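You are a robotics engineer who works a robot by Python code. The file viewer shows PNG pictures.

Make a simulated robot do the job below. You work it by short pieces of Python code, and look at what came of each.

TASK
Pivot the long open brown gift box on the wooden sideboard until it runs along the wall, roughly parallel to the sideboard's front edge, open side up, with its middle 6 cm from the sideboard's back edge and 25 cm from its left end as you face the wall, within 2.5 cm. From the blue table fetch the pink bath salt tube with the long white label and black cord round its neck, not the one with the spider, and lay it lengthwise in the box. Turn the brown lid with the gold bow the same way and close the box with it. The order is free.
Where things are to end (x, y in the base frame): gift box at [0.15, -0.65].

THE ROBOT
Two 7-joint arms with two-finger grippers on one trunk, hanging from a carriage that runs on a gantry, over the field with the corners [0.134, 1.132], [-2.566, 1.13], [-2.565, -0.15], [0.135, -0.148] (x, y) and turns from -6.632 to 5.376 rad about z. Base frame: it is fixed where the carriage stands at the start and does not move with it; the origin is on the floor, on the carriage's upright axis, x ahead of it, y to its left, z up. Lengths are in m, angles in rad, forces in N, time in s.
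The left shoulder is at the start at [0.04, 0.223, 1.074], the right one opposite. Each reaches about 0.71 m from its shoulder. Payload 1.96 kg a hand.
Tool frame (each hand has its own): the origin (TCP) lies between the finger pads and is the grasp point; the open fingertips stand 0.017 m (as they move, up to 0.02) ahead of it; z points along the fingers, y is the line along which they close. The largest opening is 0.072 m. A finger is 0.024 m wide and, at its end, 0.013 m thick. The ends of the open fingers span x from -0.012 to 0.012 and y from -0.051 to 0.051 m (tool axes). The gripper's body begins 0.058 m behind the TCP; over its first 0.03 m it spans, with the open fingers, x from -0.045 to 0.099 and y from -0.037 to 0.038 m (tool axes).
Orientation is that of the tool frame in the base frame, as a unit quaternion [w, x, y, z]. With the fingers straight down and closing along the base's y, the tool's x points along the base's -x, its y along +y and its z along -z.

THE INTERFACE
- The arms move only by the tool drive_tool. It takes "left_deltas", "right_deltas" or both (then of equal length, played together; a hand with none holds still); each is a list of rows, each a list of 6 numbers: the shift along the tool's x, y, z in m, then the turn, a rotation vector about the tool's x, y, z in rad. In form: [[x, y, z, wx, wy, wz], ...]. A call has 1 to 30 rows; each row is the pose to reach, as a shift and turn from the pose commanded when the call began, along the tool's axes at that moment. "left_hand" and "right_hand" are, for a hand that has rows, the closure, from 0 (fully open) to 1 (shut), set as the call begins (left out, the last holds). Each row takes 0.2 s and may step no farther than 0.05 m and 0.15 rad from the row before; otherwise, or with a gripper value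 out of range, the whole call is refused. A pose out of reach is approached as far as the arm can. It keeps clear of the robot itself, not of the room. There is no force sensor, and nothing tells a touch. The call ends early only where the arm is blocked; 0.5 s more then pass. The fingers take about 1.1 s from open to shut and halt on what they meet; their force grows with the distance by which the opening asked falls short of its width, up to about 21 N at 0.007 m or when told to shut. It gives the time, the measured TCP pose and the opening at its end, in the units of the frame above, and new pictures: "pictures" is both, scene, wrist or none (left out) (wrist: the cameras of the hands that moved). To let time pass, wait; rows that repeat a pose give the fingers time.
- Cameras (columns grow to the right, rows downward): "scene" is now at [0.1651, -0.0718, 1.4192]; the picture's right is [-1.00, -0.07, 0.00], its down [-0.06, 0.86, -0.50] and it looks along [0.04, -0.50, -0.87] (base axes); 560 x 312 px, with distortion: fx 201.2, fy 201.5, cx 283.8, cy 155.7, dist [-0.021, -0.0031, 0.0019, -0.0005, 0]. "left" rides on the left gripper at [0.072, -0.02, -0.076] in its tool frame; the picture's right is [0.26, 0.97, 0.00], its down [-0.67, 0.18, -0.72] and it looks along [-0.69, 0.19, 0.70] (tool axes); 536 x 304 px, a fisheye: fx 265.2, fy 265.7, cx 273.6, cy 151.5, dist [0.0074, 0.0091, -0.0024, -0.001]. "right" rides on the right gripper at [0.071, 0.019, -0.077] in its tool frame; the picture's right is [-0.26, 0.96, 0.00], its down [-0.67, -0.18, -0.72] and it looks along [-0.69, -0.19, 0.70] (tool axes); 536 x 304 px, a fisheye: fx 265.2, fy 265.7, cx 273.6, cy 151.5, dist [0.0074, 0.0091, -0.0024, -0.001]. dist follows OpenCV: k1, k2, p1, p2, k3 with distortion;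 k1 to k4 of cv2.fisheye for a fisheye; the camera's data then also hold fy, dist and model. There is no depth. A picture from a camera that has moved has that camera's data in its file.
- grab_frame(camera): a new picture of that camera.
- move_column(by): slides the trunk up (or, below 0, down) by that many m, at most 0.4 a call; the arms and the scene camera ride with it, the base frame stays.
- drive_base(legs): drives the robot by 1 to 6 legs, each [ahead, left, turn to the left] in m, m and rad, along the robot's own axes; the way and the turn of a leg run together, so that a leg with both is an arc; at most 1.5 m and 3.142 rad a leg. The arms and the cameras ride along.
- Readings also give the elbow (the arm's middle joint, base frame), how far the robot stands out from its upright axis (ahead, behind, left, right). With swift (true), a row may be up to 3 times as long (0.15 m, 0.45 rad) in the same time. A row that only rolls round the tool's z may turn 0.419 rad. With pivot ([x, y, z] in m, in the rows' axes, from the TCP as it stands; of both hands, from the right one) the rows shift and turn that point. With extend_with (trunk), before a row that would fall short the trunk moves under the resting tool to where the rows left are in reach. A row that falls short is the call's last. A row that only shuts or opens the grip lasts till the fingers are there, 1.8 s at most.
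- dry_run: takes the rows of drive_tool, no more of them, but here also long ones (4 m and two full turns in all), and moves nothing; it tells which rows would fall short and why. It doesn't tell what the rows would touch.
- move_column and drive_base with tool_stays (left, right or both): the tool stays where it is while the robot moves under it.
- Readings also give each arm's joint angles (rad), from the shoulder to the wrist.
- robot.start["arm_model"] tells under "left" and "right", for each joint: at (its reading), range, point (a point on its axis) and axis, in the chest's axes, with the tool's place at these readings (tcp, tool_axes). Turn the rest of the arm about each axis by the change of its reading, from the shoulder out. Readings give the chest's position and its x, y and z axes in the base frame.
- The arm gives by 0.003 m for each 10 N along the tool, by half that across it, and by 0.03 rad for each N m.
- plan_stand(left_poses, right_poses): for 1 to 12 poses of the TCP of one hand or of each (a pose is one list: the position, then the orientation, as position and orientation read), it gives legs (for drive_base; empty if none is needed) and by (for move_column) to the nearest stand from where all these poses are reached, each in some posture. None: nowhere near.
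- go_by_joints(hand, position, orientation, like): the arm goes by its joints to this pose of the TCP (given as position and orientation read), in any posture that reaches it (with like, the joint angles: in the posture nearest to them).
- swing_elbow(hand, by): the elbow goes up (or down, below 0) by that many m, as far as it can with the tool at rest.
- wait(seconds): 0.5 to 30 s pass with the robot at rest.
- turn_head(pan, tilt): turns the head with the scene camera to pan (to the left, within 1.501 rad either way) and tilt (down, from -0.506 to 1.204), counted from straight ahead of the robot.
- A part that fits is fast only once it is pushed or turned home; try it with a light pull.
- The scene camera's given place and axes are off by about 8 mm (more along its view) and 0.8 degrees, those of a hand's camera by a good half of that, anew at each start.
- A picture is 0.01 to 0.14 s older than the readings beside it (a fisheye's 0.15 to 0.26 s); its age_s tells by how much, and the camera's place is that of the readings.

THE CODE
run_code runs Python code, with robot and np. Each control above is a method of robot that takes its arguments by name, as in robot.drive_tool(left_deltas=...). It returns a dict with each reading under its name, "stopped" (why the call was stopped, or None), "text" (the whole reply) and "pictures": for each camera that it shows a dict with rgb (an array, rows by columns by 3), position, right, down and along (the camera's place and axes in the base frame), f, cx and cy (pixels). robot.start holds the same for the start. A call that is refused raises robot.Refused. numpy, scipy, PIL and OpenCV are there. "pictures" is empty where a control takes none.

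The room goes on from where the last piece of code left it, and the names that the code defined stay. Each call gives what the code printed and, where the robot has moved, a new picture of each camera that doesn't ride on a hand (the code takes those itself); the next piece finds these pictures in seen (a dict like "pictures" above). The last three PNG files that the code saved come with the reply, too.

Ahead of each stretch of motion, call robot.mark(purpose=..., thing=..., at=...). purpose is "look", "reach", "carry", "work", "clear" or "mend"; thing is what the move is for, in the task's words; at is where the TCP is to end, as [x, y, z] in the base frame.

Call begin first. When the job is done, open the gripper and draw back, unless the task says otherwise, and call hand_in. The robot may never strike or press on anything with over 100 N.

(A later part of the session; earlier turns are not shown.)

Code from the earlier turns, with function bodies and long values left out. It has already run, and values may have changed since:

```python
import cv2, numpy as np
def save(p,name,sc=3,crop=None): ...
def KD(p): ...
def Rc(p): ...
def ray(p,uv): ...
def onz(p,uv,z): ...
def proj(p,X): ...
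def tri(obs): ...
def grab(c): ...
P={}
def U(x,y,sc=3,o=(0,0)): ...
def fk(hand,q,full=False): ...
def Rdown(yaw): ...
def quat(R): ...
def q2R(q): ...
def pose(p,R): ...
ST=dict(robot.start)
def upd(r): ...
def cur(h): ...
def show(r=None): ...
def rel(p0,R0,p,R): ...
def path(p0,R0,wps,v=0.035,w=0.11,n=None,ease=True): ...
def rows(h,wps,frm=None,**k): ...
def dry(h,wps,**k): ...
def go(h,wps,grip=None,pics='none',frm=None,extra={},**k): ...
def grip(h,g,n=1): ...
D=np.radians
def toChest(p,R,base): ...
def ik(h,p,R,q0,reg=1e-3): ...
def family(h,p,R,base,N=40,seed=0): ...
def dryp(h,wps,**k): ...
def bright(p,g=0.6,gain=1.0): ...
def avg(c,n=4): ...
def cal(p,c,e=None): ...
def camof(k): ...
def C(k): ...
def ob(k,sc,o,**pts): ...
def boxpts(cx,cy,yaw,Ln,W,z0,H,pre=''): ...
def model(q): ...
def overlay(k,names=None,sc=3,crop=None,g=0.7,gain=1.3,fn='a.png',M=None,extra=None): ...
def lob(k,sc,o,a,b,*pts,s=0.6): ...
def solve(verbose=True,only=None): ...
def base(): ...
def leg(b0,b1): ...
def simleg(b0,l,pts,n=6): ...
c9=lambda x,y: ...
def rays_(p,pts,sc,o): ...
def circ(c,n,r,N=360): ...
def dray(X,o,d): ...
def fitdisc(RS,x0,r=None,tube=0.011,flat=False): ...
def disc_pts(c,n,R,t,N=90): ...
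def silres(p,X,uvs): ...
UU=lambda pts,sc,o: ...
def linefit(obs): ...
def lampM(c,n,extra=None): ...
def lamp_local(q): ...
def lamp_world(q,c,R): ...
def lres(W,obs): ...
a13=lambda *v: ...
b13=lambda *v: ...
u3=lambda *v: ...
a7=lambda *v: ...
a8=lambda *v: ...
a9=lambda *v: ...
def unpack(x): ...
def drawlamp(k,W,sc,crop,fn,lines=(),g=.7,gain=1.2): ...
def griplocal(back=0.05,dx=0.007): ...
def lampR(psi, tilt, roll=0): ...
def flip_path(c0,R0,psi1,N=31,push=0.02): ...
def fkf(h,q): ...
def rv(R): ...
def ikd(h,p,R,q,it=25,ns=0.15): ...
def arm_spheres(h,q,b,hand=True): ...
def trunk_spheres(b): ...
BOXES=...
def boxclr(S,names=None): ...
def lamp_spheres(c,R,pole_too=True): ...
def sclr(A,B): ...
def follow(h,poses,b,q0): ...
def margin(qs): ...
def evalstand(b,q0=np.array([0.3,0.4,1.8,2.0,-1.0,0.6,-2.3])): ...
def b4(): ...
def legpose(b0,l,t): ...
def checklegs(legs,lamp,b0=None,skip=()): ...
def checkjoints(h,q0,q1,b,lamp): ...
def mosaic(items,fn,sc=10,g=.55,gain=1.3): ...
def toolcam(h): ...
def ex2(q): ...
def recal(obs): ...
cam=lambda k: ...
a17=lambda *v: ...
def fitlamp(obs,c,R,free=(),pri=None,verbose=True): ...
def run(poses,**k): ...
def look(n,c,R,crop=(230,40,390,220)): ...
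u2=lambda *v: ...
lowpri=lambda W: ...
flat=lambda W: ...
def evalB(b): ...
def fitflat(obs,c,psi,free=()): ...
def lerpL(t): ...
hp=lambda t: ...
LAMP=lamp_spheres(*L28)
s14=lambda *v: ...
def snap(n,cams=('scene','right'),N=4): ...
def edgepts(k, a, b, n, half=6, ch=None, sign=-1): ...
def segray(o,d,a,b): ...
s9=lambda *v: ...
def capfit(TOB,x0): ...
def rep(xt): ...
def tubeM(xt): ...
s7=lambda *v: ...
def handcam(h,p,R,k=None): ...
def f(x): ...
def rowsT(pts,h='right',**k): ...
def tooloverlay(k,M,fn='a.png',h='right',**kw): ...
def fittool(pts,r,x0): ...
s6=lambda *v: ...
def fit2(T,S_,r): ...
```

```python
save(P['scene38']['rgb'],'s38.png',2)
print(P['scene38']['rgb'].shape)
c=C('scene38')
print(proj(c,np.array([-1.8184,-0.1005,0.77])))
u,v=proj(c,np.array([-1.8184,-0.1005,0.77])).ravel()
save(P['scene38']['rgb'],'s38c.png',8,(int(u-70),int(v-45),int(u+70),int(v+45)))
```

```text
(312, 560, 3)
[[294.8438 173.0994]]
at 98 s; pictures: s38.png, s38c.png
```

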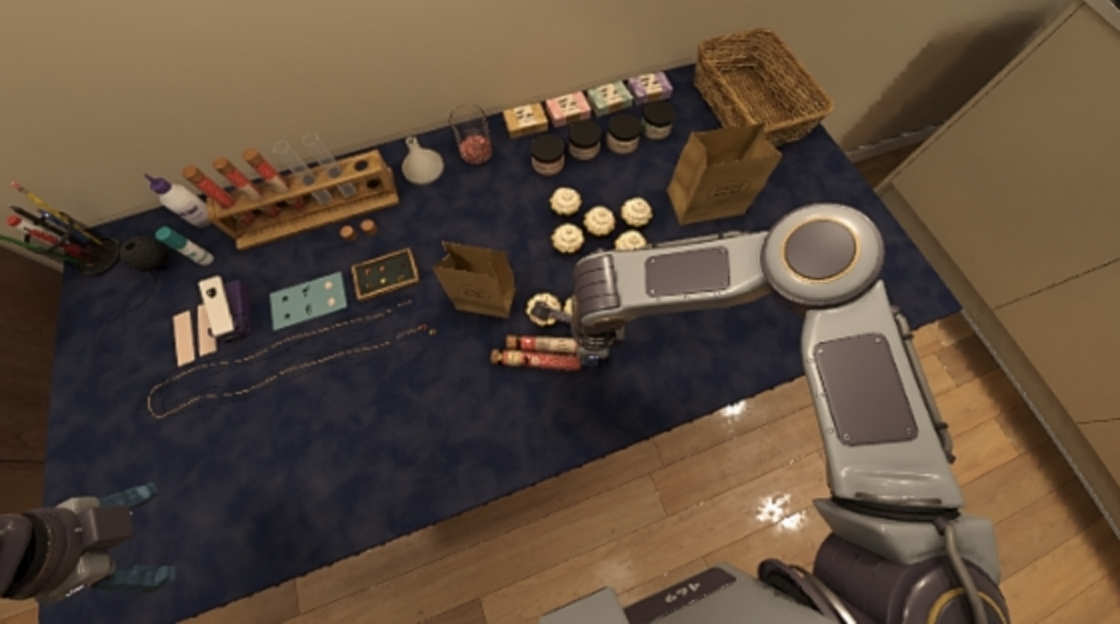

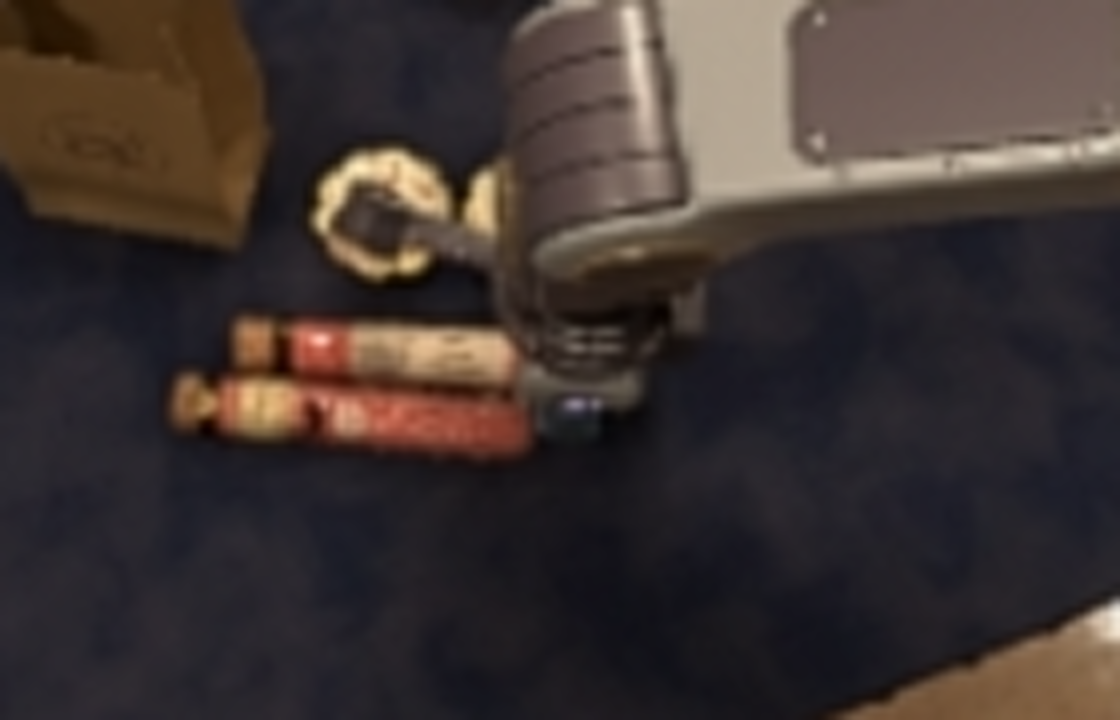

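```python
p,R=cur('right')
robot.mark(purpose='work',thing='pink bath salt tube with the long white label',at=[float(v) for v in p+R@np.array([-0.072,0.001,-0.001])])
s=np.array([0.06,0.2,0.4,0.62,0.82,0.95,1.0])
pts=[(-0.072*a,0.001*min(1,2*a),-0.001*min(1,3*a)) for a in s]
r=rowsT(pts)
show()
snap(39,['right','scene'])
save(P['right39']['rgb'],'r39.png',2)
c=C('scene39')
u,v=proj(c,np.array([-1.8184,-0.1005,0.77])).ravel()
save(P['scene39']['rgb'],'s39c.png',8,(int(u-70),int(v-45),int(u+70),int(v+45)))
```

```text
t 99.5 stopped None base [-1.6837, 0.2746, -1.568] chest [-1.6837, 0.2795, 1.0986]
left [-1.2721 -0.0207  0.9671] yaw 10.4 z [ 0.0002 -0.002  -1.    ] w 0.072 q [2.95, 1.089, 0.251, 1.932, 1.421, -0.449, -2.456] elb [-1.2358, 0.1895, 1.2194]
right [-1.8837 -0.0729  0.7828] yaw -24.2 z [ 0.002  -0.0004 -1.    ] w 0.0248 q [1.813, 0.593, 0.88, 1.899, 0.986, -0.023, 1.665] elb [-2.0366, 0.0146, 1.1387]
at 100 s; pictures: scene, r39.png, s39c.png
```

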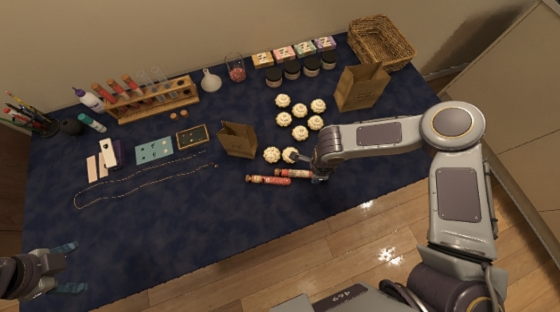

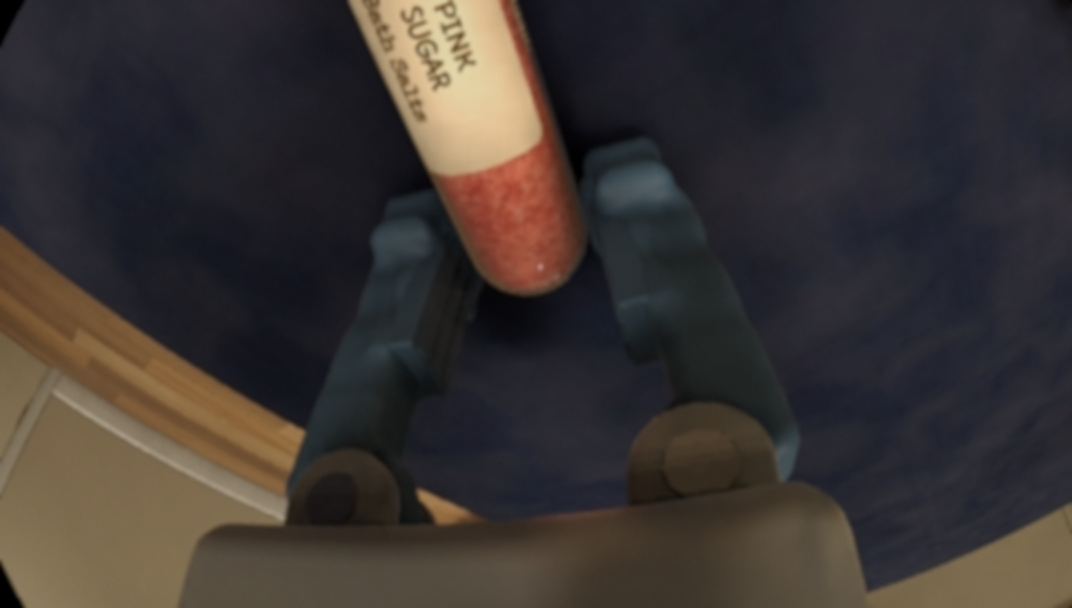

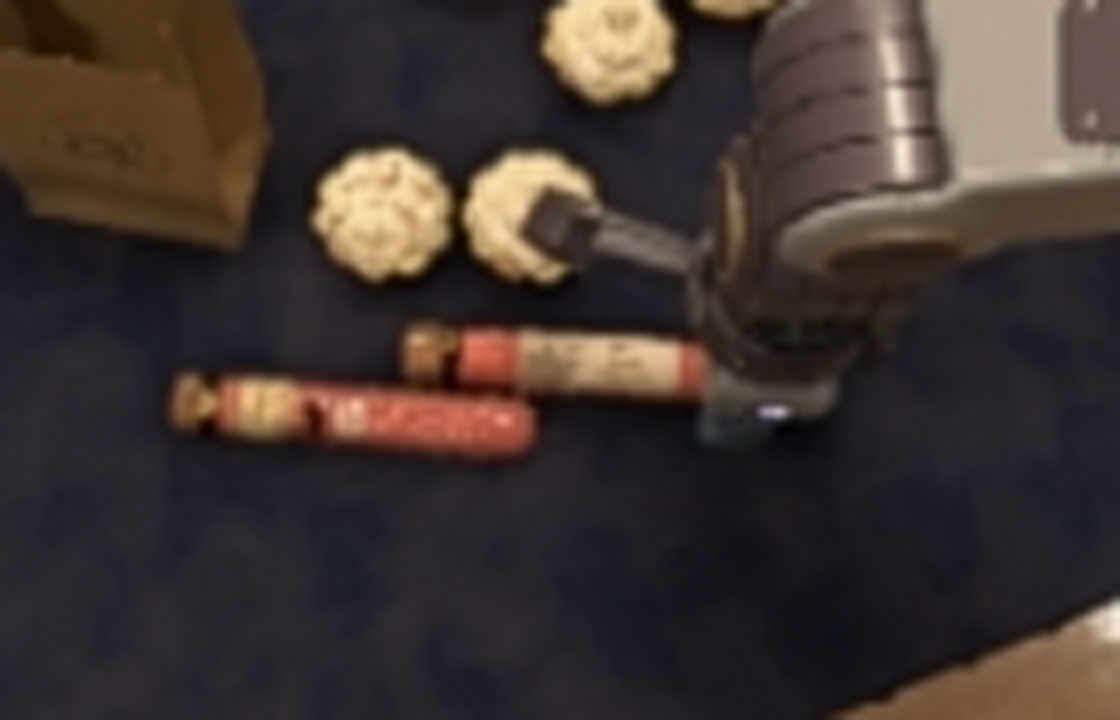

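```python
p,R=cur('right')
robot.mark(purpose='reach',thing='pink bath salt tube with the long white label',at=[float(v) for v in p+R@np.array([0.064,0.0,0.0])])
s=np.array([0.0,0.04,0.22,0.5,0.78,0.95,1.0])
pts=[(0.064*a,0.0,0.0) for a in s]
r=rowsT(pts,right_hand=0.555)
show()
snap(40,['right','scene'])
save(P['right40']['rgb'],'r40.png',2)
c=C('scene40')
u,v=proj(c,np.array([-1.8184,-0.1005,0.77])).ravel()
save(P['scene40']['rgb'],'s40c.png',8,(int(u-70),int(v-45),int(u+70),int(v+45)))
```

```text
t 101.6 stopped None base [-1.6837, 0.2746, -1.568] chest [-1.6838, 0.2795, 1.0986]
left [-1.2721 -0.0207  0.967 ] yaw 10.4 z [ 0.0022 -0.0018 -1.    ] w 0.072 q [2.948, 1.089, 0.251, 1.932, 1.421, -0.449, -2.456] elb [-1.2358, 0.1895, 1.2194]
right [-1.8252 -0.0989  0.7822] yaw -24.2 z [ 0.0004  0.002  -1.    ] w 0.032 q [1.766, 0.37, 0.942, 1.714, 0.997, -0.106, 1.742] elb [-1.9775, -0.012, 1.1321]
at 102 s; pictures: scene, r40.png, s40c.png
```

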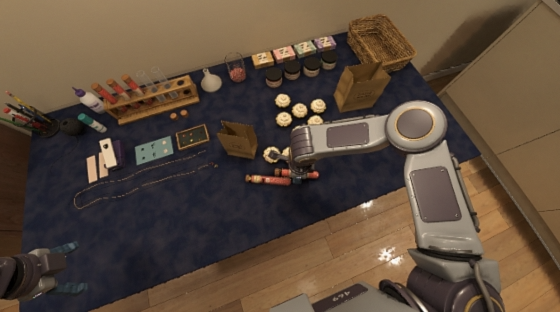

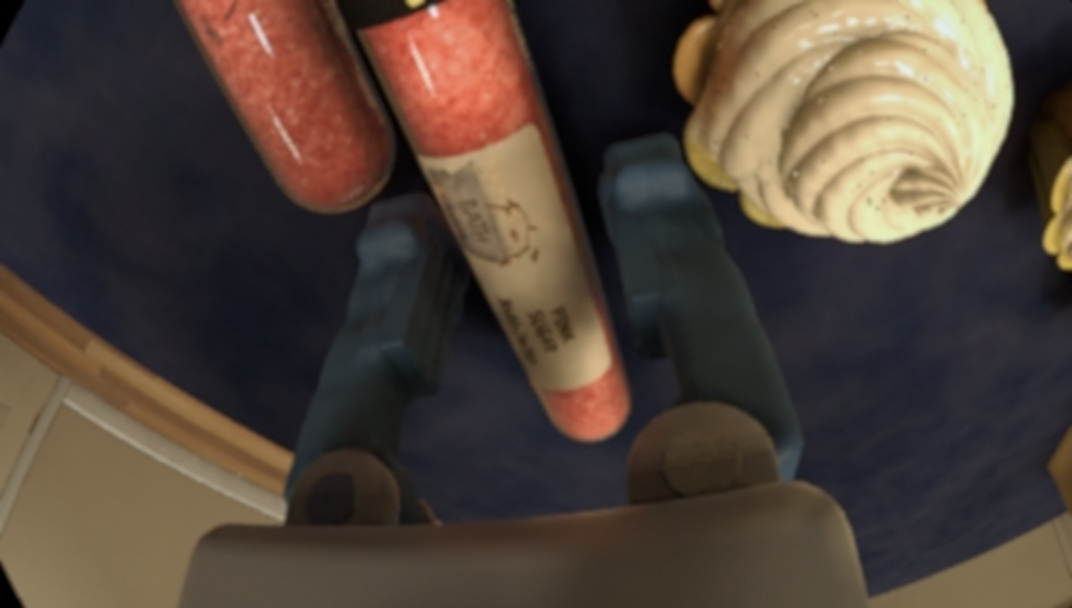

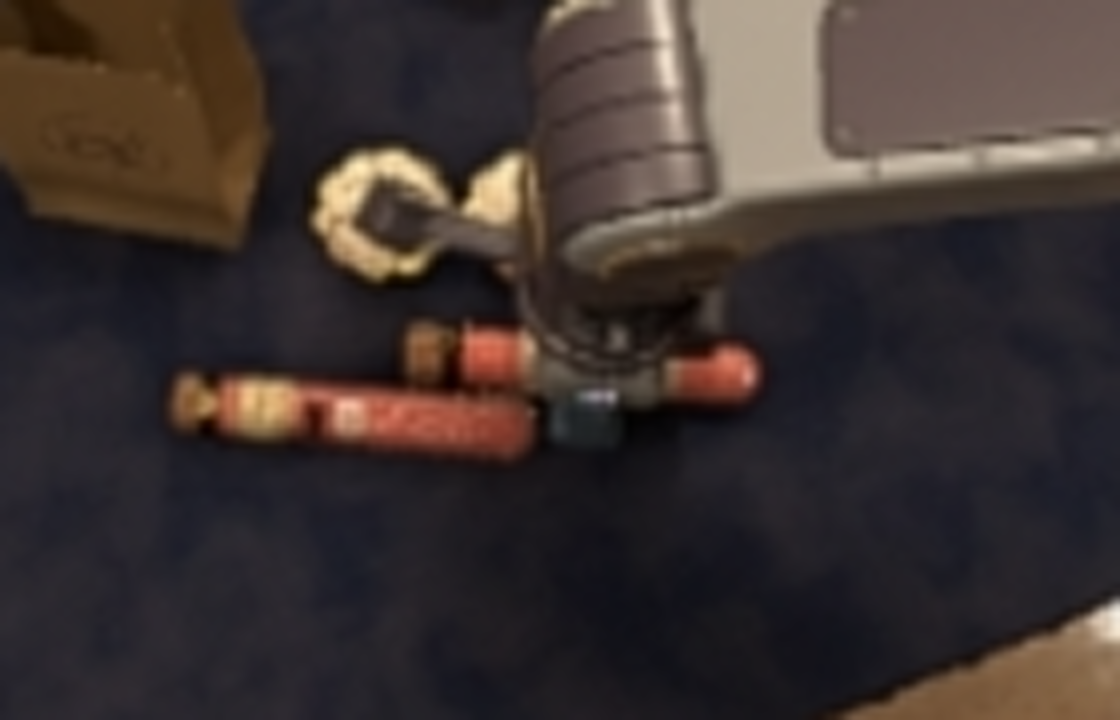

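```python
print(BOXES)
print(LAMP)
b=b4(); print(b)
for h in ['left','right']:
    q=ST[h]['joints'] if isinstance(ST.get(h),dict) and 'joints' in ST[h] else None
    print(h,q)
print(ST.keys())
print(sorted(P.keys()))
```

```text
{'sideboard': ([-0.797, -0.71, 0], [0.405, -0.225, 0.843]), 'table': ([-2.54, -0.69, 0], [-0.915, 0.07, 0.75]), 'wall': ([-4, -2, 0], [2, -0.715, 3]), 'wall2': ([0.49, -2, 0], [2, 3, 3]), 'stuff': ([-2.54, -0.69, 0.7], [-0.96, -0.5, 0.94]), 'mid': ([-2.54, -0.5, 0.7], [-1.55, -0.1, 0.87])}
[[-0.7135 -0.6359  1.1159  0.018 ]
 [-0.7096 -0.6134  1.1306  0.018 ]
 [-0.7056 -0.5908  1.1454  0.018 ]
 [-0.7017 -0.5683  1.1601  0.018 ]
 [-0.6977 -0.5458  1.1748  0.018 ]
 [-0.6938 -0.5232  1.1895  0.018 ]
 [-0.6898 -0.5007  1.2042  0.018 ]
 [-0.6859 -0.4781  1.219   0.018 ]
 [-0.6819 -0.4556  1.2337  0.018 ]
 [-0.678  -0.433   1.2484  0.018 ]
 [-0.6309 -0.6074  0.8567  0.014 ]
 [-0.631  -0.5809  0.8567  0.014 ]
 [-0.6401 -0.556   0.8567  0.014 ]
 [-0.6572 -0.5357  0.8567  0.014 ]
 [-0.6802 -0.5224  0.8567  0.014 ]
 [-0.7063 -0.5178  0.8567  0.014 ]
 [-0.7324 -0.5225  0.8567  0.014 ]
 [-0.7554 -0.5358  0.8567  0.014 ]
 [-0.7724 -0.5561  0.8567  0.014 ]
 [-0.7815 -0.5811  0.8567  0.014 ]
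 [-0.7815 -0.6076  0.8567  0.014 ]
 [-0.7723 -0.6325  0.8567  0.014 ]
 [-0.7553 -0.6529  0.8567  0.014 ]
 [-0.7323 -0.6661  0.8567  0.014 ]
 [-0.7061 -0.6707  0.8567  0.014 ]
 [-0.68   -0.666   0.8567  0.014 ]
 [-0.657  -0.6527  0.8567  0.014 ]
 [-0.64   -0.6324  0.8567  0.014 ]
 [-0.6731 -0.4054  1.2757  0.028 ]
 [-0.6711 -0.3938  1.242   0.035 ]
 [-0.6691 -0.3821  1.2084  0.05  ]
 [-0.5986 -0.3824  1.1747  0.015 ]
 [-0.6066 -0.4038  1.1668  0.015 ]
 [-0.6219 -0.4211  1.1599  0.015 ]
 [-0.6426 -0.4324  1.1547  0.015 ]
 [-0.6663 -0.4361  1.152   0.015 ]
 [-0.69   -0.4319  1.152   0.015 ]
 [-0.711  -0.4204  1.1547  0.015 ]
 [-0.7267 -0.4028  1.1599  0.015 ]
 [-0.7352 -0.3813  1.1668  0.015 ]
 [-0.7354 -0.3585  1.1747  0.015 ]
 [-0.7274 -0.3371  1.1826  0.015 ]
 [-0.7122 -0.3198  1.1895  0.015 ]
 [-0.6914 -0.3086  1.1946  0.015 ]
 [-0.6678 -0.3048  1.1974  0.015 ]
 [-0.644  -0.309   1.1974  0.015 ]
 [-0.623  -0.3205  1.1946  0.015 ]
 [-0.6073 -0.3381  1.1895  0.015 ]
 [-0.5988 -0.3596  1.1826  0.015 ]
 [-0.7062 -0.5943  0.893   0.018 ]
 [-0.707  -0.5989  0.9177  0.018 ]
 [-0.7078 -0.6035  0.9425  0.018 ]
 [-0.7086 -0.6082  0.9673  0.018 ]
 [-0.7095 -0.6128  0.9921  0.018 ]
 [-0.7103 -0.6174  1.0168  0.018 ]
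 [-0.7111 -0.6221  1.0416  0.018 ]
 [-0.7119 -0.6267  1.0664  0.018 ]
 [-0.7127 -0.6313  1.0911  0.018 ]
 [-0.7135 -0.6359  1.1159  0.018 ]]
[-1.6838  0.2795 -1.5693  1.0986]
left None
right None
dict_keys(['stopped', 'text', 'time', 'left_position', 'left_orientation', 'left_width', 'left_joint angles', 'left_elbow', 'right_position', 'right_orientation', 'right_width', 'right_joint angles', 'right_elbow', 'trunk travel left (down, up)', 'robot x, y, heading', 'stands out', 'chest position', 'chest axes', 'head pan, tilt', 'pictures', 'arm_model', "right joints allow a turn about the tool's z of", 'stopped in leg 1', "left joints allow a turn about the tool's z of"])
['left0', 'left1', 'left10', 'left11', 'left12', 'left13', 'left14', 'left17', 'left2', 'left24', 'left5', 'left9', 'leftT', 'right0', 'right1', 'right10', 'right11', 'right12', 'right14', 'right15', 'right16', 'right17', 'right18', 'right19', 'right2', 'right20', 'right21', 'right22', 'right23', 'right24', 'right25', 'right26', 'right27', 'right28', 'right29', 'right3', 'right30', 'right31', 'right32', 'right33', 'right34', 'right35', 'right36', 'right37', 'right38', 'right39', 'right4', 'right40', 'right5', 'right6', 'right7', 'right9', 'rightT', 'rightTT', 'scene0', 'scene1', 'scene10', 'scene11', 'scene12', 'scene13', 'scene14', 'scene15', 'scene17', 'scene18', 'scene19', 'scene2', 'scene20', 'scene21', 'scene22', 'scene23', 'scene24', 'scene25', 'scene26', 'scene27', 'scene28', 'scene30', 'scene31', 'scene32', 'scene38', 'scene39', 'scene40', 'scene5', 'scene7', 'scene8', 'scene9']
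at 102 s; pictures: none, as the robot has not moved
```

```python
X=np.array([-0.085,-0.375,0.87])
for k in sorted(P.keys()):
    if k.endswith('T'): continue
    try:
        c=C(k); d=X-c['position']; 
        if d@c['along']<=0: continue
        uv=proj(c,X).ravel(); H,W=P[k]['rgb'].shape[:2]
        if 0<uv[0]<W and 0<uv[1]<H and np.linalg.norm(d)<0.8: print(k,uv.round(),np.linalg.norm(d).round(3),c['position'].round(3))
    except Exception as e: print(k,e)
```

```text
left10 [437. 138.] 0.66 [-0.546 -0.118  1.267]
left11 [422. 111.] 0.725 [-0.547 -0.118  1.365]
left12 [422. 111.] 0.725 [-0.547 -0.118  1.366]
left13 [414.  67.] 0.373 [-0.033 -0.147  1.16 ]
left17 [384. 280.] 0.78 [0.016 0.378 1.048]
left24 [384. 280.] 0.78 [0.016 0.378 1.048]
left9 [442. 148.] 0.643 [-0.547 -0.117  1.235]
right14 [438. 161.] 0.799 [-0.675 -0.057  1.305]
right22 [131.  62.] 0.604 [-0.583 -0.191  1.156]
right23 [135.  94.] 0.648 [-0.657 -0.321  1.171]
right24 [151. 116.] 0.676 [-0.707 -0.414  1.133]
right25 [151. 114.] 0.678 [-0.709 -0.414  1.133]
right26 [130.  89.] 0.636 [-0.696 -0.394  1.045]
right27 [114. 103.] 0.676 [-0.725 -0.509  1.044]
right28 [ 82. 148.] 0.742 [-0.757 -0.637  1.044]
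right29 [ 84. 148.] 0.738 [-0.753 -0.634  1.046]
scene0 [367. 164.] 0.673 [ 0.16  -0.067  1.417]
scene1 [335. 162.] 0.644 [ 0.061 -0.067  1.417]
scene2 [335. 162.] 0.644 [ 0.061 -0.067  1.417]
scene5 [335. 162.] 0.644 [ 0.061 -0.067  1.417]
scene7 [335. 162.] 0.644 [ 0.061 -0.067  1.417]
at 102 s; pictures: none, as the robot has not moved
```

```python
save(P['left13']['rgb'],'a.png',7,(340,10,500,130))
save(P['scene7']['rgb'],'b.png',6,(220,60,400,200))
save(P['scene0']['rgb'],'c.png',2)
```

```text
at 102 s; pictures: a.png, b.png, c.png
```

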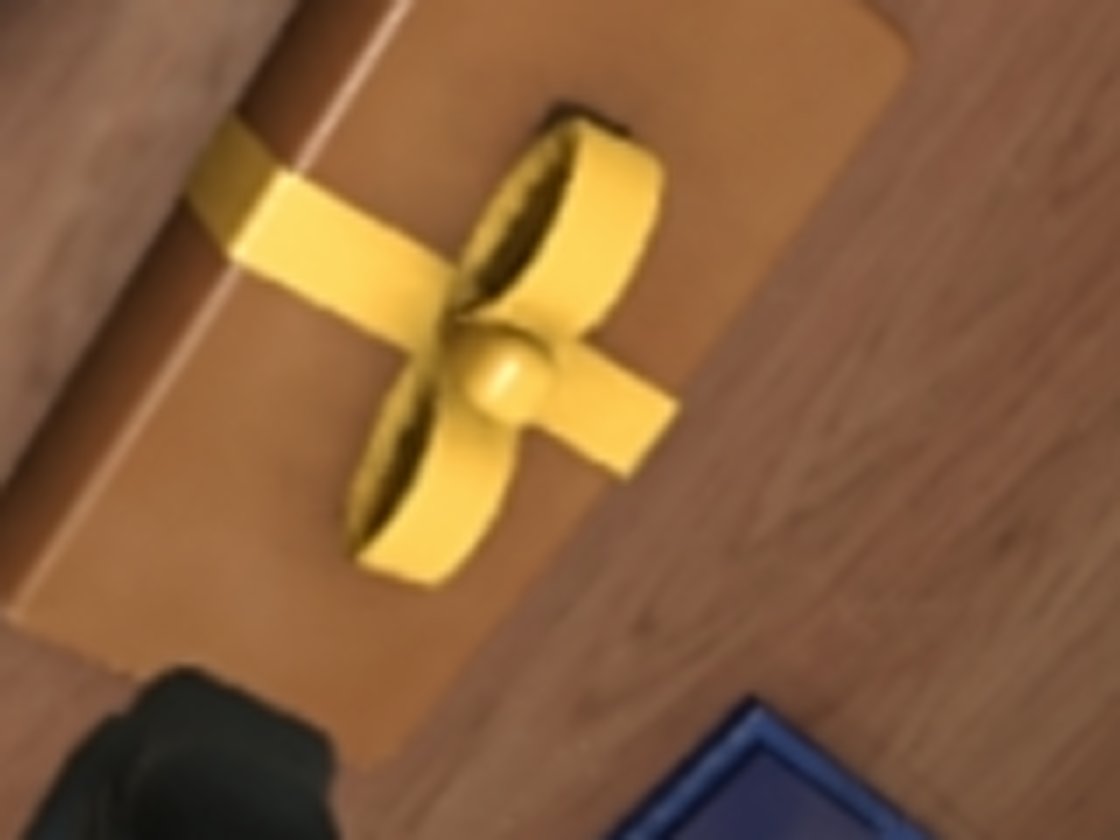

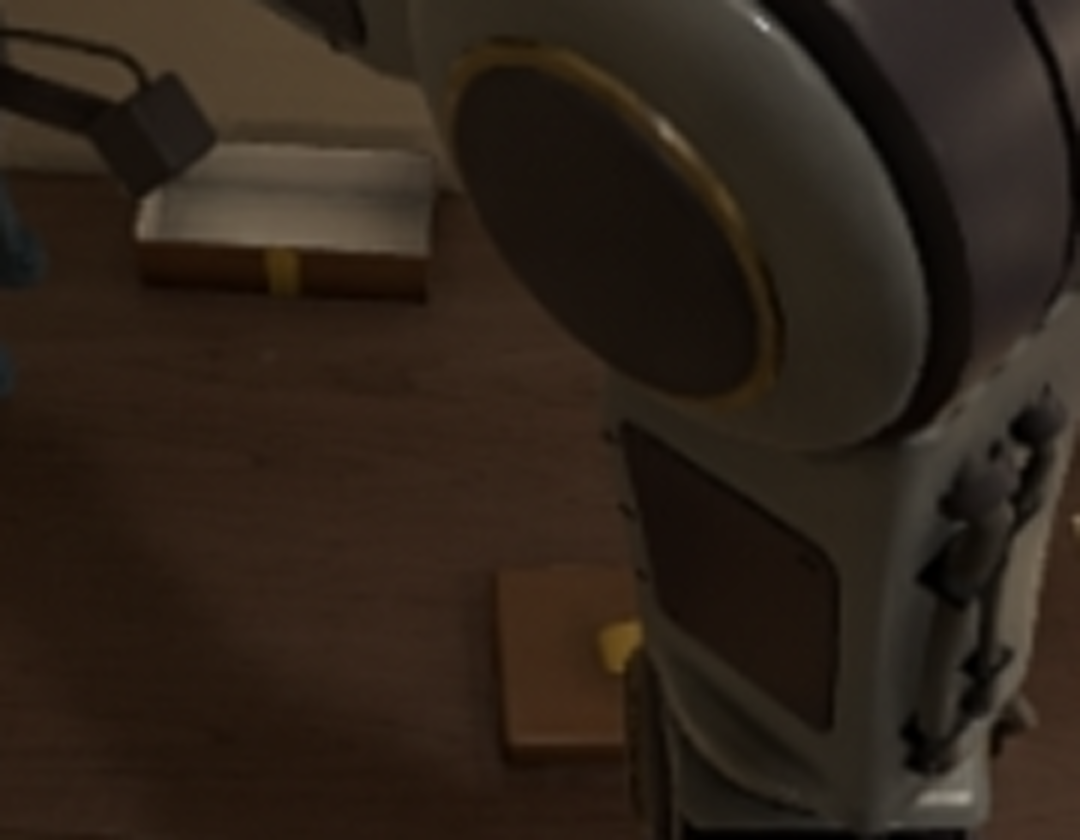

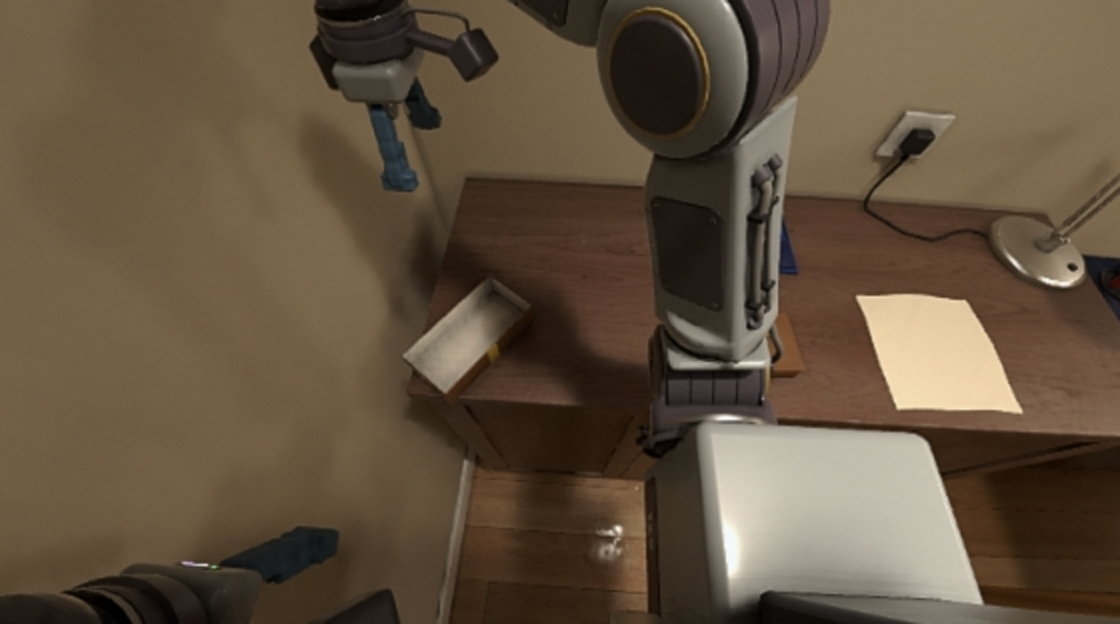

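```python
am=robot.start['arm_model']['right']
print(am)
p,R=cur('right')
q=np.array(ST['right_joint angles'])
S=arm_spheres('right',q,b4())
S=np.array(S)
print(np.c_[(S[:,:3]-p)@R,S[:,3]].round(3))
save(P['scene40']['rgb'],'a.png',8,(270,95,400,200))
save(P['scene0']['rgb'],'b.png',6,(130,0,330,110))
```

```text
{'at': [2.96008, 0.15865, -0.68871, 1.32645, -1.0931, -1.57673, 0.38956], 'range': [[-1.15192, 2.96706], [-0.40143, 2.56563], [-2.56563, 2.56563], [0.03491, 2.51327], [-1.46608, 1.46608], [-2.00713, 2.00713], [-3.00197, 3.00197]], 'point': [[0.04, -0.1579, 0.0], [0.04, -0.2227, 0.0], [0.0539, -0.235, 0.0759], [0.107, -0.2813, 0.2465], [0.2624, -0.4133, 0.275], [0.3266, -0.387, 0.2755], [0.3266, -0.387, 0.2205]], 'axis': [[0.0, -1.0, 0.0], [0.9836, 0.0, -0.1806], [0.1783, -0.158, 0.9712], [0.6471, 0.7624, 0.0053], [0.0063, 0.0016, -1.0], [0.3796, -0.9251, 0.0009], [0.0007, -0.0007, -1.0]], 'slides': [False, False, False, False, False, False, False], 'tcp': [0.3267, -0.3871, 0.1025], 'tool_axes': [[-1.0, 0.0001, -0.0007], [0.0001, 1.0, -0.0007], [0.0007, -0.0007, -1.0]]}
[[-0.213 -0.276 -0.316  0.055]
 [-0.206 -0.224 -0.322  0.055]
 [-0.199 -0.173 -0.329  0.055]
 [-0.191 -0.121 -0.336  0.055]
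 [-0.184 -0.07  -0.342  0.055]
 [-0.177 -0.018 -0.349  0.055]
 [-0.177 -0.018 -0.349  0.055]
 [-0.142 -0.016 -0.327  0.055]
 [-0.107 -0.014 -0.306  0.055]
 [-0.072 -0.012 -0.285  0.055]
 [-0.037 -0.01  -0.263  0.055]
 [-0.002 -0.008 -0.242  0.055]
 [-0.002 -0.008 -0.242  0.045]
 [-0.001 -0.007 -0.228  0.045]
 [-0.001 -0.005 -0.214  0.045]
 [-0.001 -0.004 -0.2    0.045]
 [-0.001 -0.002 -0.187  0.045]
 [-0.    -0.001 -0.173  0.045]
 [-0.    -0.001 -0.14   0.045]
 [-0.    -0.001 -0.09   0.05 ]
 [ 0.075  0.019 -0.08   0.03 ]
 [-0.001  0.034 -0.03   0.018]
 [-0.    -0.036 -0.03   0.018]
 [-0.001  0.039  0.005  0.014]
 [-0.    -0.041  0.005  0.014]]
at 102 s; pictures: a.png, b.png
```

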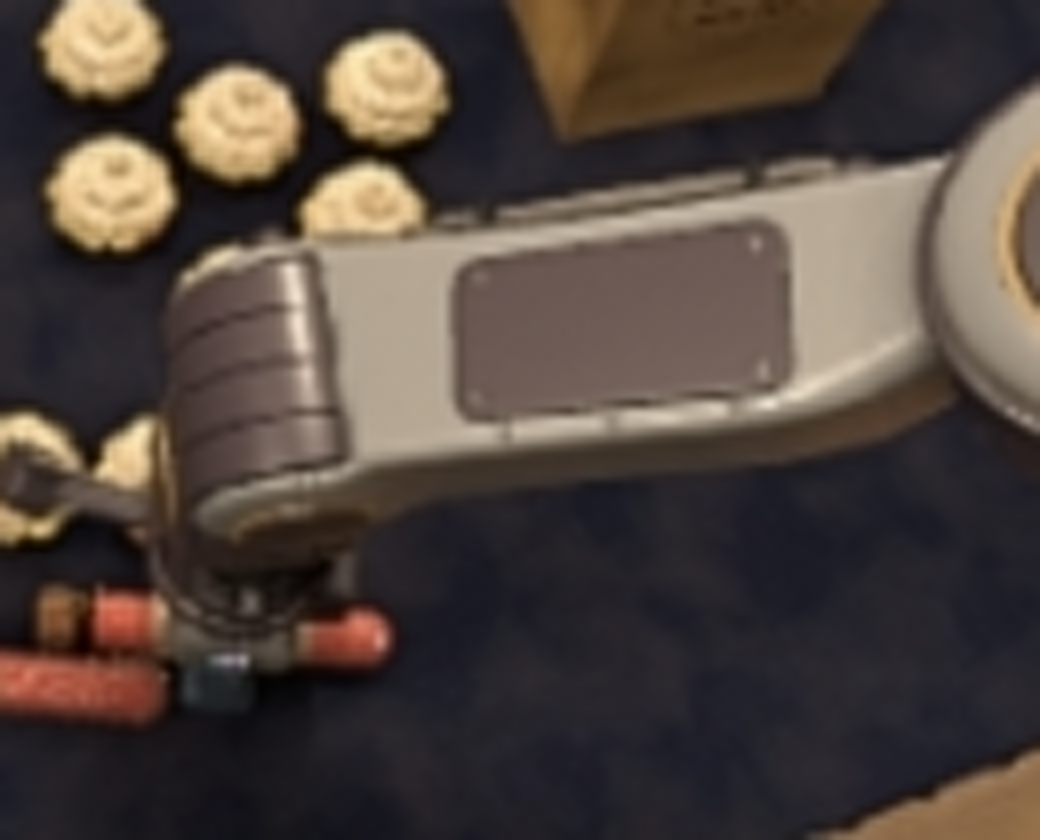

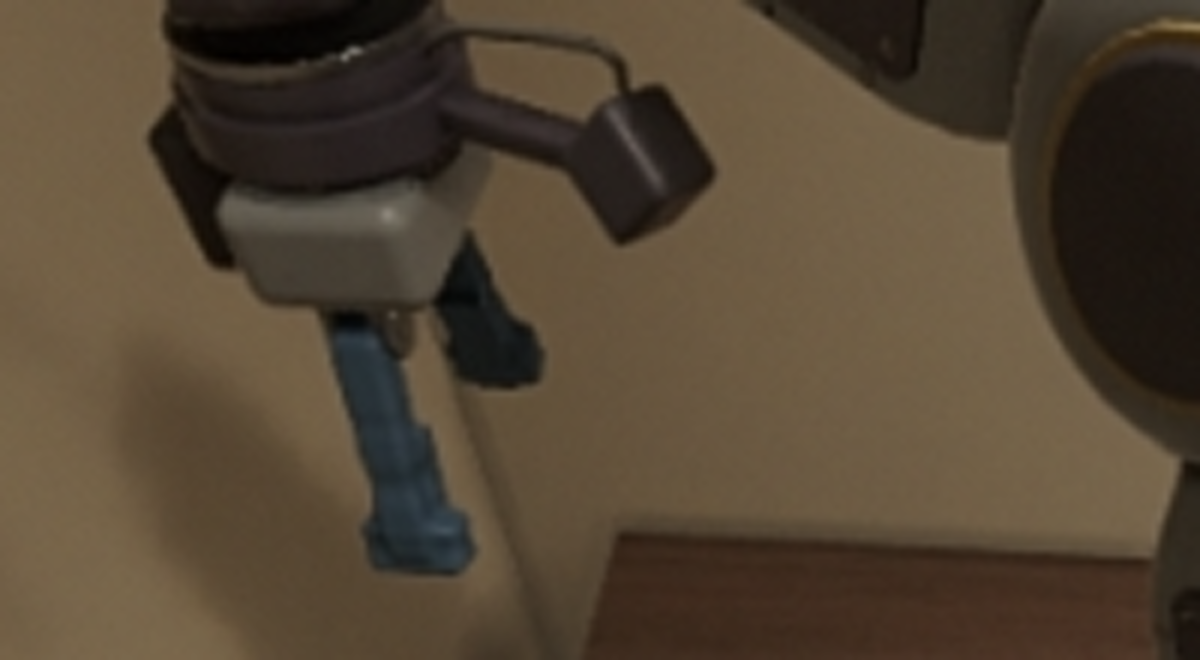

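```python
qR=np.array(ST['right_joint angles']); qL=np.array(ST['left_joint angles'])
b=b4()
p,R=cur('right')
out=ikd('right',*toChest(p,R,b),qR)
print(out)
print(follow('right',[(p,R),(p+[0,0,0.05],R)],b,qR))
print(boxclr(arm_spheres('left',qL,b)))
print(margin([qR]))
print(ST['trunk travel left (down, up)'],ST['stands out'])
print(robot.start['arm_model']['left']['range'])
```

```text
(array([ 1.7919,  0.3523,  0.9003,  1.7163,  0.9577, -0.1264,  1.7565]), np.float64(3.105620928598768e-16))
(array([[ 1.8059,  0.3424,  0.877 ,  1.72  ,  0.9356, -0.1356,  1.7671],
       [ 1.9485,  0.3714,  0.9079,  1.8032,  0.9915, -0.2306,  1.8053]]), True)
{'sideboard': np.float64(0.4806604052088159), 'table': np.float64(0.19829661630151085), 'wall': np.float64(0.6407814185269316), 'wall2': np.float64(1.6601715873148473), 'stuff': np.float64(0.4263552637751073), 'mid': np.float64(0.2902205393654134)}
[1.2011 0.7714 1.6236 0.7993 0.4691 1.9011 1.26  ]
[-0.503, 0.337] [0.451, 0.094, 0.523, 0.365]
[[-1.15192, 2.96706], [-0.40143, 2.56563], [-2.56563, 2.56563], [0.03491, 2.51327], [-1.46608, 1.46608], [-2.00713, 2.00713], [-3.00197, 3.00197]]
at 102 s; pictures: none, as the robot has not moved
```

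```python
import itertools,time
t0=time.time()
def ikfrom(h,p,R,b,q0,n=4):
    q=q0.copy()
    for i in range(n): q,e=ikd(h,*toChest(p,R,b),q,it=12)
    return q,e
tg={'box':np.array([0.15,-0.645,0.865]),'boxup':np.array([0.15,-0.645,0.97]),'lid':np.array([-0.085,-0.375,0.885])}
res=[]
for hd in [-30,-45,-60,-75]:
  for x in [-0.1,0.0,0.06,0.12]:
    for y in [-0.14,-0.06]:
      for cz in [1.15,1.27]:
        b=np.array([x,y,D(hd),cz])
        row=[]
        ok=True
        for k,pt in tg.items():
            q,e=ikfrom('right',pt,Rdown(0),b,qR,2)
            S=np.array(arm_spheres('right',q,b))
            m=margin([q]).min()
            row.append((k,round(float(e),3),round(float(m),2),round(float(q[3]),2),round(float(q[5]),2)))
            if e>0.002: ok=False
        if ok: print(hd,x,y,cz,row)
print(time.time()-t0)
```

```text
-30 -0.1 -0.14 1.27 [('box', 0.0, 0.65, 0.8, -0.43), ('boxup', 0.0, 0.47, 1.14, -0.42), ('lid', 0.0, 0.07, 2.44, 0.8)]
-30 0.0 -0.06 1.27 [('box', 0.0, 0.74, 0.87, -0.46), ('boxup', 0.0, 0.49, 1.17, -0.42), ('lid', 0.0, 0.08, 2.44, 0.74)]
-30 0.06 -0.06 1.27 [('box', 0.0, 0.78, 1.13, -0.33), ('boxup', 0.0, 0.45, 1.37, -0.3), ('lid', 0.0, 0.12, 2.4, 0.65)]
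-30 0.12 -0.06 1.27 [('box', 0.0, 0.79, 1.28, -0.25), ('boxup', 0.0, 0.38, 1.49, -0.2), ('lid', 0.0, 0.19, 2.3, 0.47)]
-45 0.0 -0.14 1.27 [('box', 0.0, 0.64, 0.95, -0.34), ('boxup', 0.0, 0.48, 1.26, -0.37), ('lid', 0.0, 0.02, 2.49, 0.91)]
-45 0.06 -0.14 1.27 [('box', 0.0, 0.68, 1.25, -0.2), ('boxup', 0.0, 0.48, 1.52, -0.25), ('lid', 0.0, 0.0, 2.51, 0.96)]
-45 0.06 -0.06 1.27 [('box', 0.0, 0.57, 0.6, -0.61), ('boxup', 0.0, 0.52, 1.0, -0.53), ('lid', 0.0, 0.14, 2.37, 0.64)]
-45 0.12 -0.14 1.27 [('box', 0.0, 0.71, 1.45, -0.1), ('boxup', 0.0, 0.47, 1.7, -0.16), ('lid', 0.0, 0.05, 2.46, 0.78)]
-45 0.12 -0.06 1.27 [('box', 0.0, 0.74, 0.93, -0.43), ('boxup', 0.0, 0.51, 1.23, -0.41), ('lid', 0.0, 0.19, 2.32, 0.58)]
-60 0.0 -0.14 1.27 [('box', 0.0, 0.19, 0.28, -0.98), ('boxup', 0.0, 0.29, 0.64, -0.73), ('lid', 0.0, 0.13, 2.38, 0.67)]
-60 0.06 -0.14 1.27 [('box', 0.0, 0.46, 0.7, -0.48), ('boxup', 0.0, 0.48, 1.09, -0.46), ('lid', 0.0, 0.06, 2.45, 0.79)]
-60 0.12 -0.14 1.27 [('box', 0.0, 0.66, 1.06, -0.3), ('boxup', 0.0, 0.5, 1.36, -0.34), ('lid', 0.0, 0.06, 2.45, 0.77)]
-60 0.12 -0.06 1.27 [('box', 0.0, 0.23, 0.26, -0.99), ('boxup', 0.0, 0.54, 0.66, -0.75), ('lid', 0.0, 0.25, 2.26, 0.49)]
-75 0.12 -0.14 1.27 [('box', 0.0, 0.16, 0.4, -0.83), ('boxup', 0.0, 0.32, 0.81, -0.62), ('lid', 0.0, 0.16, 2.35, 0.6)]
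0.9772994518280029
at 102 s; pictures: none, as the robot has not moved
```

```python
tg={'box':np.array([0.15,-0.645,0.865]),'boxup':np.array([0.15,-0.645,0.97]),'lid':np.array([-0.085,-0.375,0.885]),'lidup':np.array([-0.07,-0.39,0.97])}
res=[]
for hd in [-10,-20,-30,-40,-50]:
  for x in [-0.04,0.0,0.04,0.08,0.12]:
    for y in [-0.1,-0.06,-0.03,0.0,0.03]:
      for cz in [1.25,1.29,1.33,1.37]:
        b=np.array([x,y,D(hd),cz])
        row=[];ok=True;sc=9
        for k,pt in tg.items():
            q,e=ikfrom('right',pt,Rdown(0),b,qR,2)
            if e>0.002: ok=False;break
            m=margin([q]); m[3]=min(2.513-q[3],(q[3]-0.4)/2)
            sc=min(sc,m.min())
            row.append((k,q.round(2).tolist()))
        if ok: res.append((round(sc,3),hd,x,y,cz,row))
res.sort(key=lambda t:-t[0])
for r_ in res[:25]: print(r_[:5], [v[1][3] for v in r_[5]])
print(res[0])
```

```text
(np.float64(0.323), -10, 0.12, -0.06, 1.37) [1.05, 1.39, 1.64, 2.09]
(np.float64(0.308), -10, 0.08, -0.06, 1.37) [1.02, 1.38, 1.78, 2.2]
(np.float64(0.271), -20, 0.12, -0.1, 1.37) [1.23, 1.6, 1.82, 2.24]
(np.float64(0.252), -20, 0.12, -0.06, 1.37) [0.99, 1.41, 1.79, 2.19]
(np.float64(0.238), -20, 0.08, -0.06, 1.37) [0.9, 1.36, 1.9, 2.27]
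(np.float64(0.23), -10, 0.04, -0.06, 1.37) [0.94, 1.37, 1.89, 2.28]
(np.float64(0.201), -30, 0.12, -0.06, 1.37) [0.8, 1.29, 1.89, 2.25]
(np.float64(0.2), -10, 0.12, -0.03, 1.37) [0.8, 1.2, 1.6, 2.05]
(np.float64(0.197), -30, 0.12, -0.1, 1.37) [1.09, 1.51, 1.93, 2.32]
(np.float64(0.185), -20, 0.08, -0.1, 1.37) [1.16, 1.56, 1.93, 2.33]
(np.float64(0.183), -10, 0.08, -0.03, 1.37) [0.77, 1.24, 1.74, 2.15]
(np.float64(0.181), -10, 0.08, -0.06, 1.33) [1.23, 1.45, 1.95, 2.33]
(np.float64(0.181), -20, 0.04, -0.06, 1.37) [0.76, 1.27, 1.98, 2.33]
(np.float64(0.172), -10, 0.0, -0.06, 1.37) [0.82, 1.29, 1.98, 2.34]
(np.float64(0.17), -40, 0.12, -0.1, 1.37) [0.86, 1.35, 2.0, 2.34]
(np.float64(0.164), -20, 0.12, -0.03, 1.37) [0.73, 1.24, 1.76, 2.14]
(np.float64(0.157), -10, 0.08, -0.03, 1.33) [1.04, 1.26, 1.97, 2.27]
(np.float64(0.154), -20, 0.12, -0.06, 1.33) [1.2, 1.46, 2.01, 2.32]
(np.float64(0.146), -10, 0.04, -0.03, 1.33) [0.96, 1.24, 2.06, 2.36]
(np.float64(0.135), -30, 0.08, -0.1, 1.37) [0.98, 1.43, 2.01, 2.38]
(np.float64(0.133), -10, 0.04, -0.03, 1.37) [0.67, 1.21, 1.85, 2.23]
(np.float64(0.131), -20, 0.12, -0.1, 1.33) [1.41, 1.67, 1.99, 2.38]
(np.float64(0.129), -40, 0.08, -0.1, 1.37) [0.67, 1.24, 2.04, 2.38]
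(np.float64(0.127), -10, 0.12, 0.0, 1.33) [0.82, 1.06, 1.82, 2.1]
(np.float64(0.126), -30, 0.12, -0.06, 1.33) [1.05, 1.4, 2.08, 2.38]
(np.float64(0.323), -10, 0.12, -0.06, 1.37, [('box', [0.99, 1.18, 0.39, 1.05, -0.16, -0.3, 1.81]), ('boxup', [1.98, 1.9, 0.63, 1.39, 1.01, 0.03, 0.94]), ('lid', [0.13, 0.92, 0.36, 1.64, -1.1, 0.68, 1.41]), ('lidup', [1.18, 2.08, -0.09, 2.09, -0.45, 0.28, 0.7])])
at 102 s; pictures: none, as the robot has not moved
```

```python
def sim(h,q0,p0,R0,wps,b,ns=0.02):
    qs=[];q=q0.copy();es=[]
    ps=[p0];Rs=[R0]
    from scipy.spatial.transform import Rotation as Ro
    for p1,R1 in wps:
        pa,Ra=ps[-1],Rs[-1]
        rv=Ro.from_matrix(Ra.T@R1).as_rotvec()
        n=max(1,int(np.ceil(max(np.linalg.norm(p1-pa)/0.02,np.linalg.norm(rv)/0.08))))
        for i in range(1,n+1):
            pp=pa+(p1-pa)*i/n; RR=Ra@Ro.from_rotvec(rv*i/n).as_matrix()
            q,e=ikd(h,*toChest(pp,RR,b),q,it=6,ns=ns); qs.append(q);es.append(e)
        ps.append(p1);Rs.append(R1)
        yield np.array(qs),max(es)
        qs=[];es=[]
def relw(b,a,l,z):
    c,s=np.cos(b[2]),np.sin(b[2]); return np.array([b[0]+a*c-l*s,b[1]+a*s+l*c,z])
b0=b4(); p,R=cur('right')
def trial(hd,x,y,cz,carry=(0.22,-0.33),ns=0.02,cyaw=None,verbose=True):
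    zc=0.88
    yaw0=-90-hd if cyaw is None else cyaw
    w1=[(p+[0,0,0.06],R),(relw(b0,*carry,zc),Rdown(D(yaw0)))]
    for qs,e in sim('right',qR,p,R,w1,b0,ns): q=qs[-1]
    if verbose: print('carry',q.round(2),round(e,4))
    b=np.array([x,y,D(hd),cz])
    pc=relw(b,*carry,zc+cz-b0[3]); Rc=Rdown(D(yaw0+90+hd))
    w2=[(np.array([0.15,-0.63,0.96]),Rdown(0)),(np.array([0.15,-0.645,0.87]),Rdown(0)),(np.array([0.15,-0.635,0.96]),Rdown(0)),(np.array([-0.085,-0.375,0.97]),Rdown(0)),(np.array([-0.085,-0.375,0.885]),Rdown(0)),(np.array([-0.085,-0.375,0.95]),Rdown(0)),(np.array([0.15,-0.645,0.95]),Rdown(0)),(np.array([0.15,-0.645,0.90]),Rdown(0))]
    for (qs,e),w in zip(sim('right',q,pc,Rc,w2,b,ns),w2):
        cl=boxclr(arm_spheres('right',qs[-1],b)[:-4] if False else arm_spheres('right',qs[-1],b))
        if verbose: print(w[0],qs[-1].round(2),round(e,4),'minmargin',margin(qs).min().round(2),'wall',round(cl['wall'],3))
    print('left wall2',round(boxclr(arm_spheres('left',qL,b))['wall2'],3))
print(Rdown(D(0)).round(2), Rdown(D(-24.2)).round(2), R.round(2))
for st in [(0,0.05,-0.05,1.33),(-10,0.0,-0.07,1.33),(0,0.05,-0.02,1.29)]:
    print(st); trial(*st)
```

```text
[[ 1.  0.  0.]
 [ 0. -1.  0.]
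 [ 0.  0. -1.]] [[ 0.91 -0.41  0.  ]
 [-0.41 -0.91  0.  ]
 [ 0.   -0.   -1.  ]] [[ 0.91 -0.41  0.  ]
 [-0.41 -0.91  0.  ]
 [-0.   -0.   -1.  ]]
(0, 0.05, -0.05, 1.33)
carry [ 2.4   1.51  0.86  2.51  1.47 -0.12  2.56] 0.0525
[ 0.15 -0.63  0.96] [ 1.59  1.96  0.97  1.48  0.99 -0.04  1.11] 0.0943 minmargin 0.0 wall 0.031
[ 0.15  -0.645  0.87 ] [ 1.33  1.39  0.19  1.19 -0.04 -0.34  1.77] 0.0001 minmargin 0.57 wall 0.016
[ 0.15  -0.635  0.96 ] [ 2.33  1.14 -0.97  1.56 -0.25 -0.3   1.89] 0.0008 minmargin 0.63 wall 0.026
[-0.085 -0.375  0.97 ] [ 2.18  1.73 -1.61  2.23 -1.17  0.41  0.84] 0.0 minmargin 0.27 wall 0.135
[-0.085 -0.375  0.885] [ 2.35  1.89 -1.5   1.94 -0.85  0.48  1.06] 0.0 minmargin 0.34 wall 0.149
[-0.085 -0.375  0.95 ] [ 2.22  1.77 -1.58  2.16 -1.09  0.44  0.89] 0.0 minmargin 0.35 wall 0.137
[ 0.15  -0.645  0.95 ] [ 2.43  1.23 -0.94  1.49 -0.12 -0.34  1.81] 0.0 minmargin 0.33 wall 0.016
[ 0.15  -0.645  0.9  ] [ 2.29  1.46 -0.57  1.31  0.15 -0.33  1.61] 0.0 minmargin 0.59 wall 0.016
left wall2 0.086
(-10, 0.0, -0.07, 1.33)
carry [ 2.41  1.51  0.85  2.51  1.47 -0.12  2.39] 0.0521
[ 0.15 -0.63  0.96] [ 1.91  1.5   0.6   1.48  0.94 -0.08  1.39] 0.0599 minmargin 0.0 wall 0.031
[ 0.15  -0.645  0.87 ] [ 1.35  1.16  0.56  1.14  0.37 -0.31  1.64] 0.0 minmargin 0.66 wall 0.016
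[ 0.15  -0.635  0.96 ] [ 1.97  1.48  0.51  1.45  0.92 -0.11  1.39] 0.0 minmargin 0.55 wall 0.026
[-0.085 -0.375  0.97 ] [1.28 2.57 0.46 2.5  0.37 0.64 0.71] 0.0101 minmargin 0.0 wall 0.25
[-0.085 -0.375  0.885] [1.65 2.57 0.17 2.18 0.28 0.66 0.56] 0.0002 minmargin 0.0 wall 0.257
[-0.085 -0.375  0.95 ] [1.37 2.55 0.37 2.43 0.32 0.66 0.68] 0.0 minmargin 0.01 wall 0.249
[ 0.15  -0.645  0.95 ] [ 1.52  1.47  0.95  1.36  0.92 -0.12  1.34] 0.0 minmargin 0.09 wall 0.016
[ 0.15  -0.645  0.9  ] [ 1.33  1.32  0.88  1.23  0.66 -0.21  1.43] 0.0 minmargin 0.64 wall 0.016
left wall2 0.068
(0, 0.05, -0.02, 1.29)
carry [ 2.4   1.51  0.86  2.51  1.47 -0.12  2.56] 0.0525
[ 0.15 -0.63  0.96] [ 1.42  1.94  1.21  1.39  1.09 -0.14  1.04] 0.1048 minmargin 0.0 wall 0.031
[ 0.15  -0.645  0.87 ] [ 1.48  1.61  0.49  1.13  0.44 -0.4   1.35] 0.0 minmargin 0.46 wall 0.016
[ 0.15  -0.635  0.96 ] [ 1.51  1.94  1.18  1.34  1.14 -0.12  0.99] 0.0 minmargin 0.33 wall 0.026
[-0.085 -0.375  0.97 ] [ 0.82  2.57  0.38  2.32 -0.07  0.14  0.66] 0.0307 minmargin 0.0 wall 0.267
[-0.085 -0.375  0.885] [ 1.24  2.49  0.17  2.08 -0.03  0.25  0.66] 0.0 minmargin 0.02 wall 0.255
[-0.085 -0.375  0.95 ] [ 0.91  2.53  0.33  2.27 -0.07  0.17  0.67] 0.0 minmargin 0.03 wall 0.261
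[ 0.15  -0.645  0.95 ] [ 0.67  1.85  1.52  1.36  0.68 -0.38  1.26] 0.0 minmargin 0.08 wall 0.016
[ 0.15  -0.645  0.9  ] [ 0.66  1.7   1.37  1.24  0.51 -0.39  1.33] 0.0 minmargin 0.76 wall 0.016
left wall2 0.086
at 102 s; pictures: none, as the robot has not moved
```

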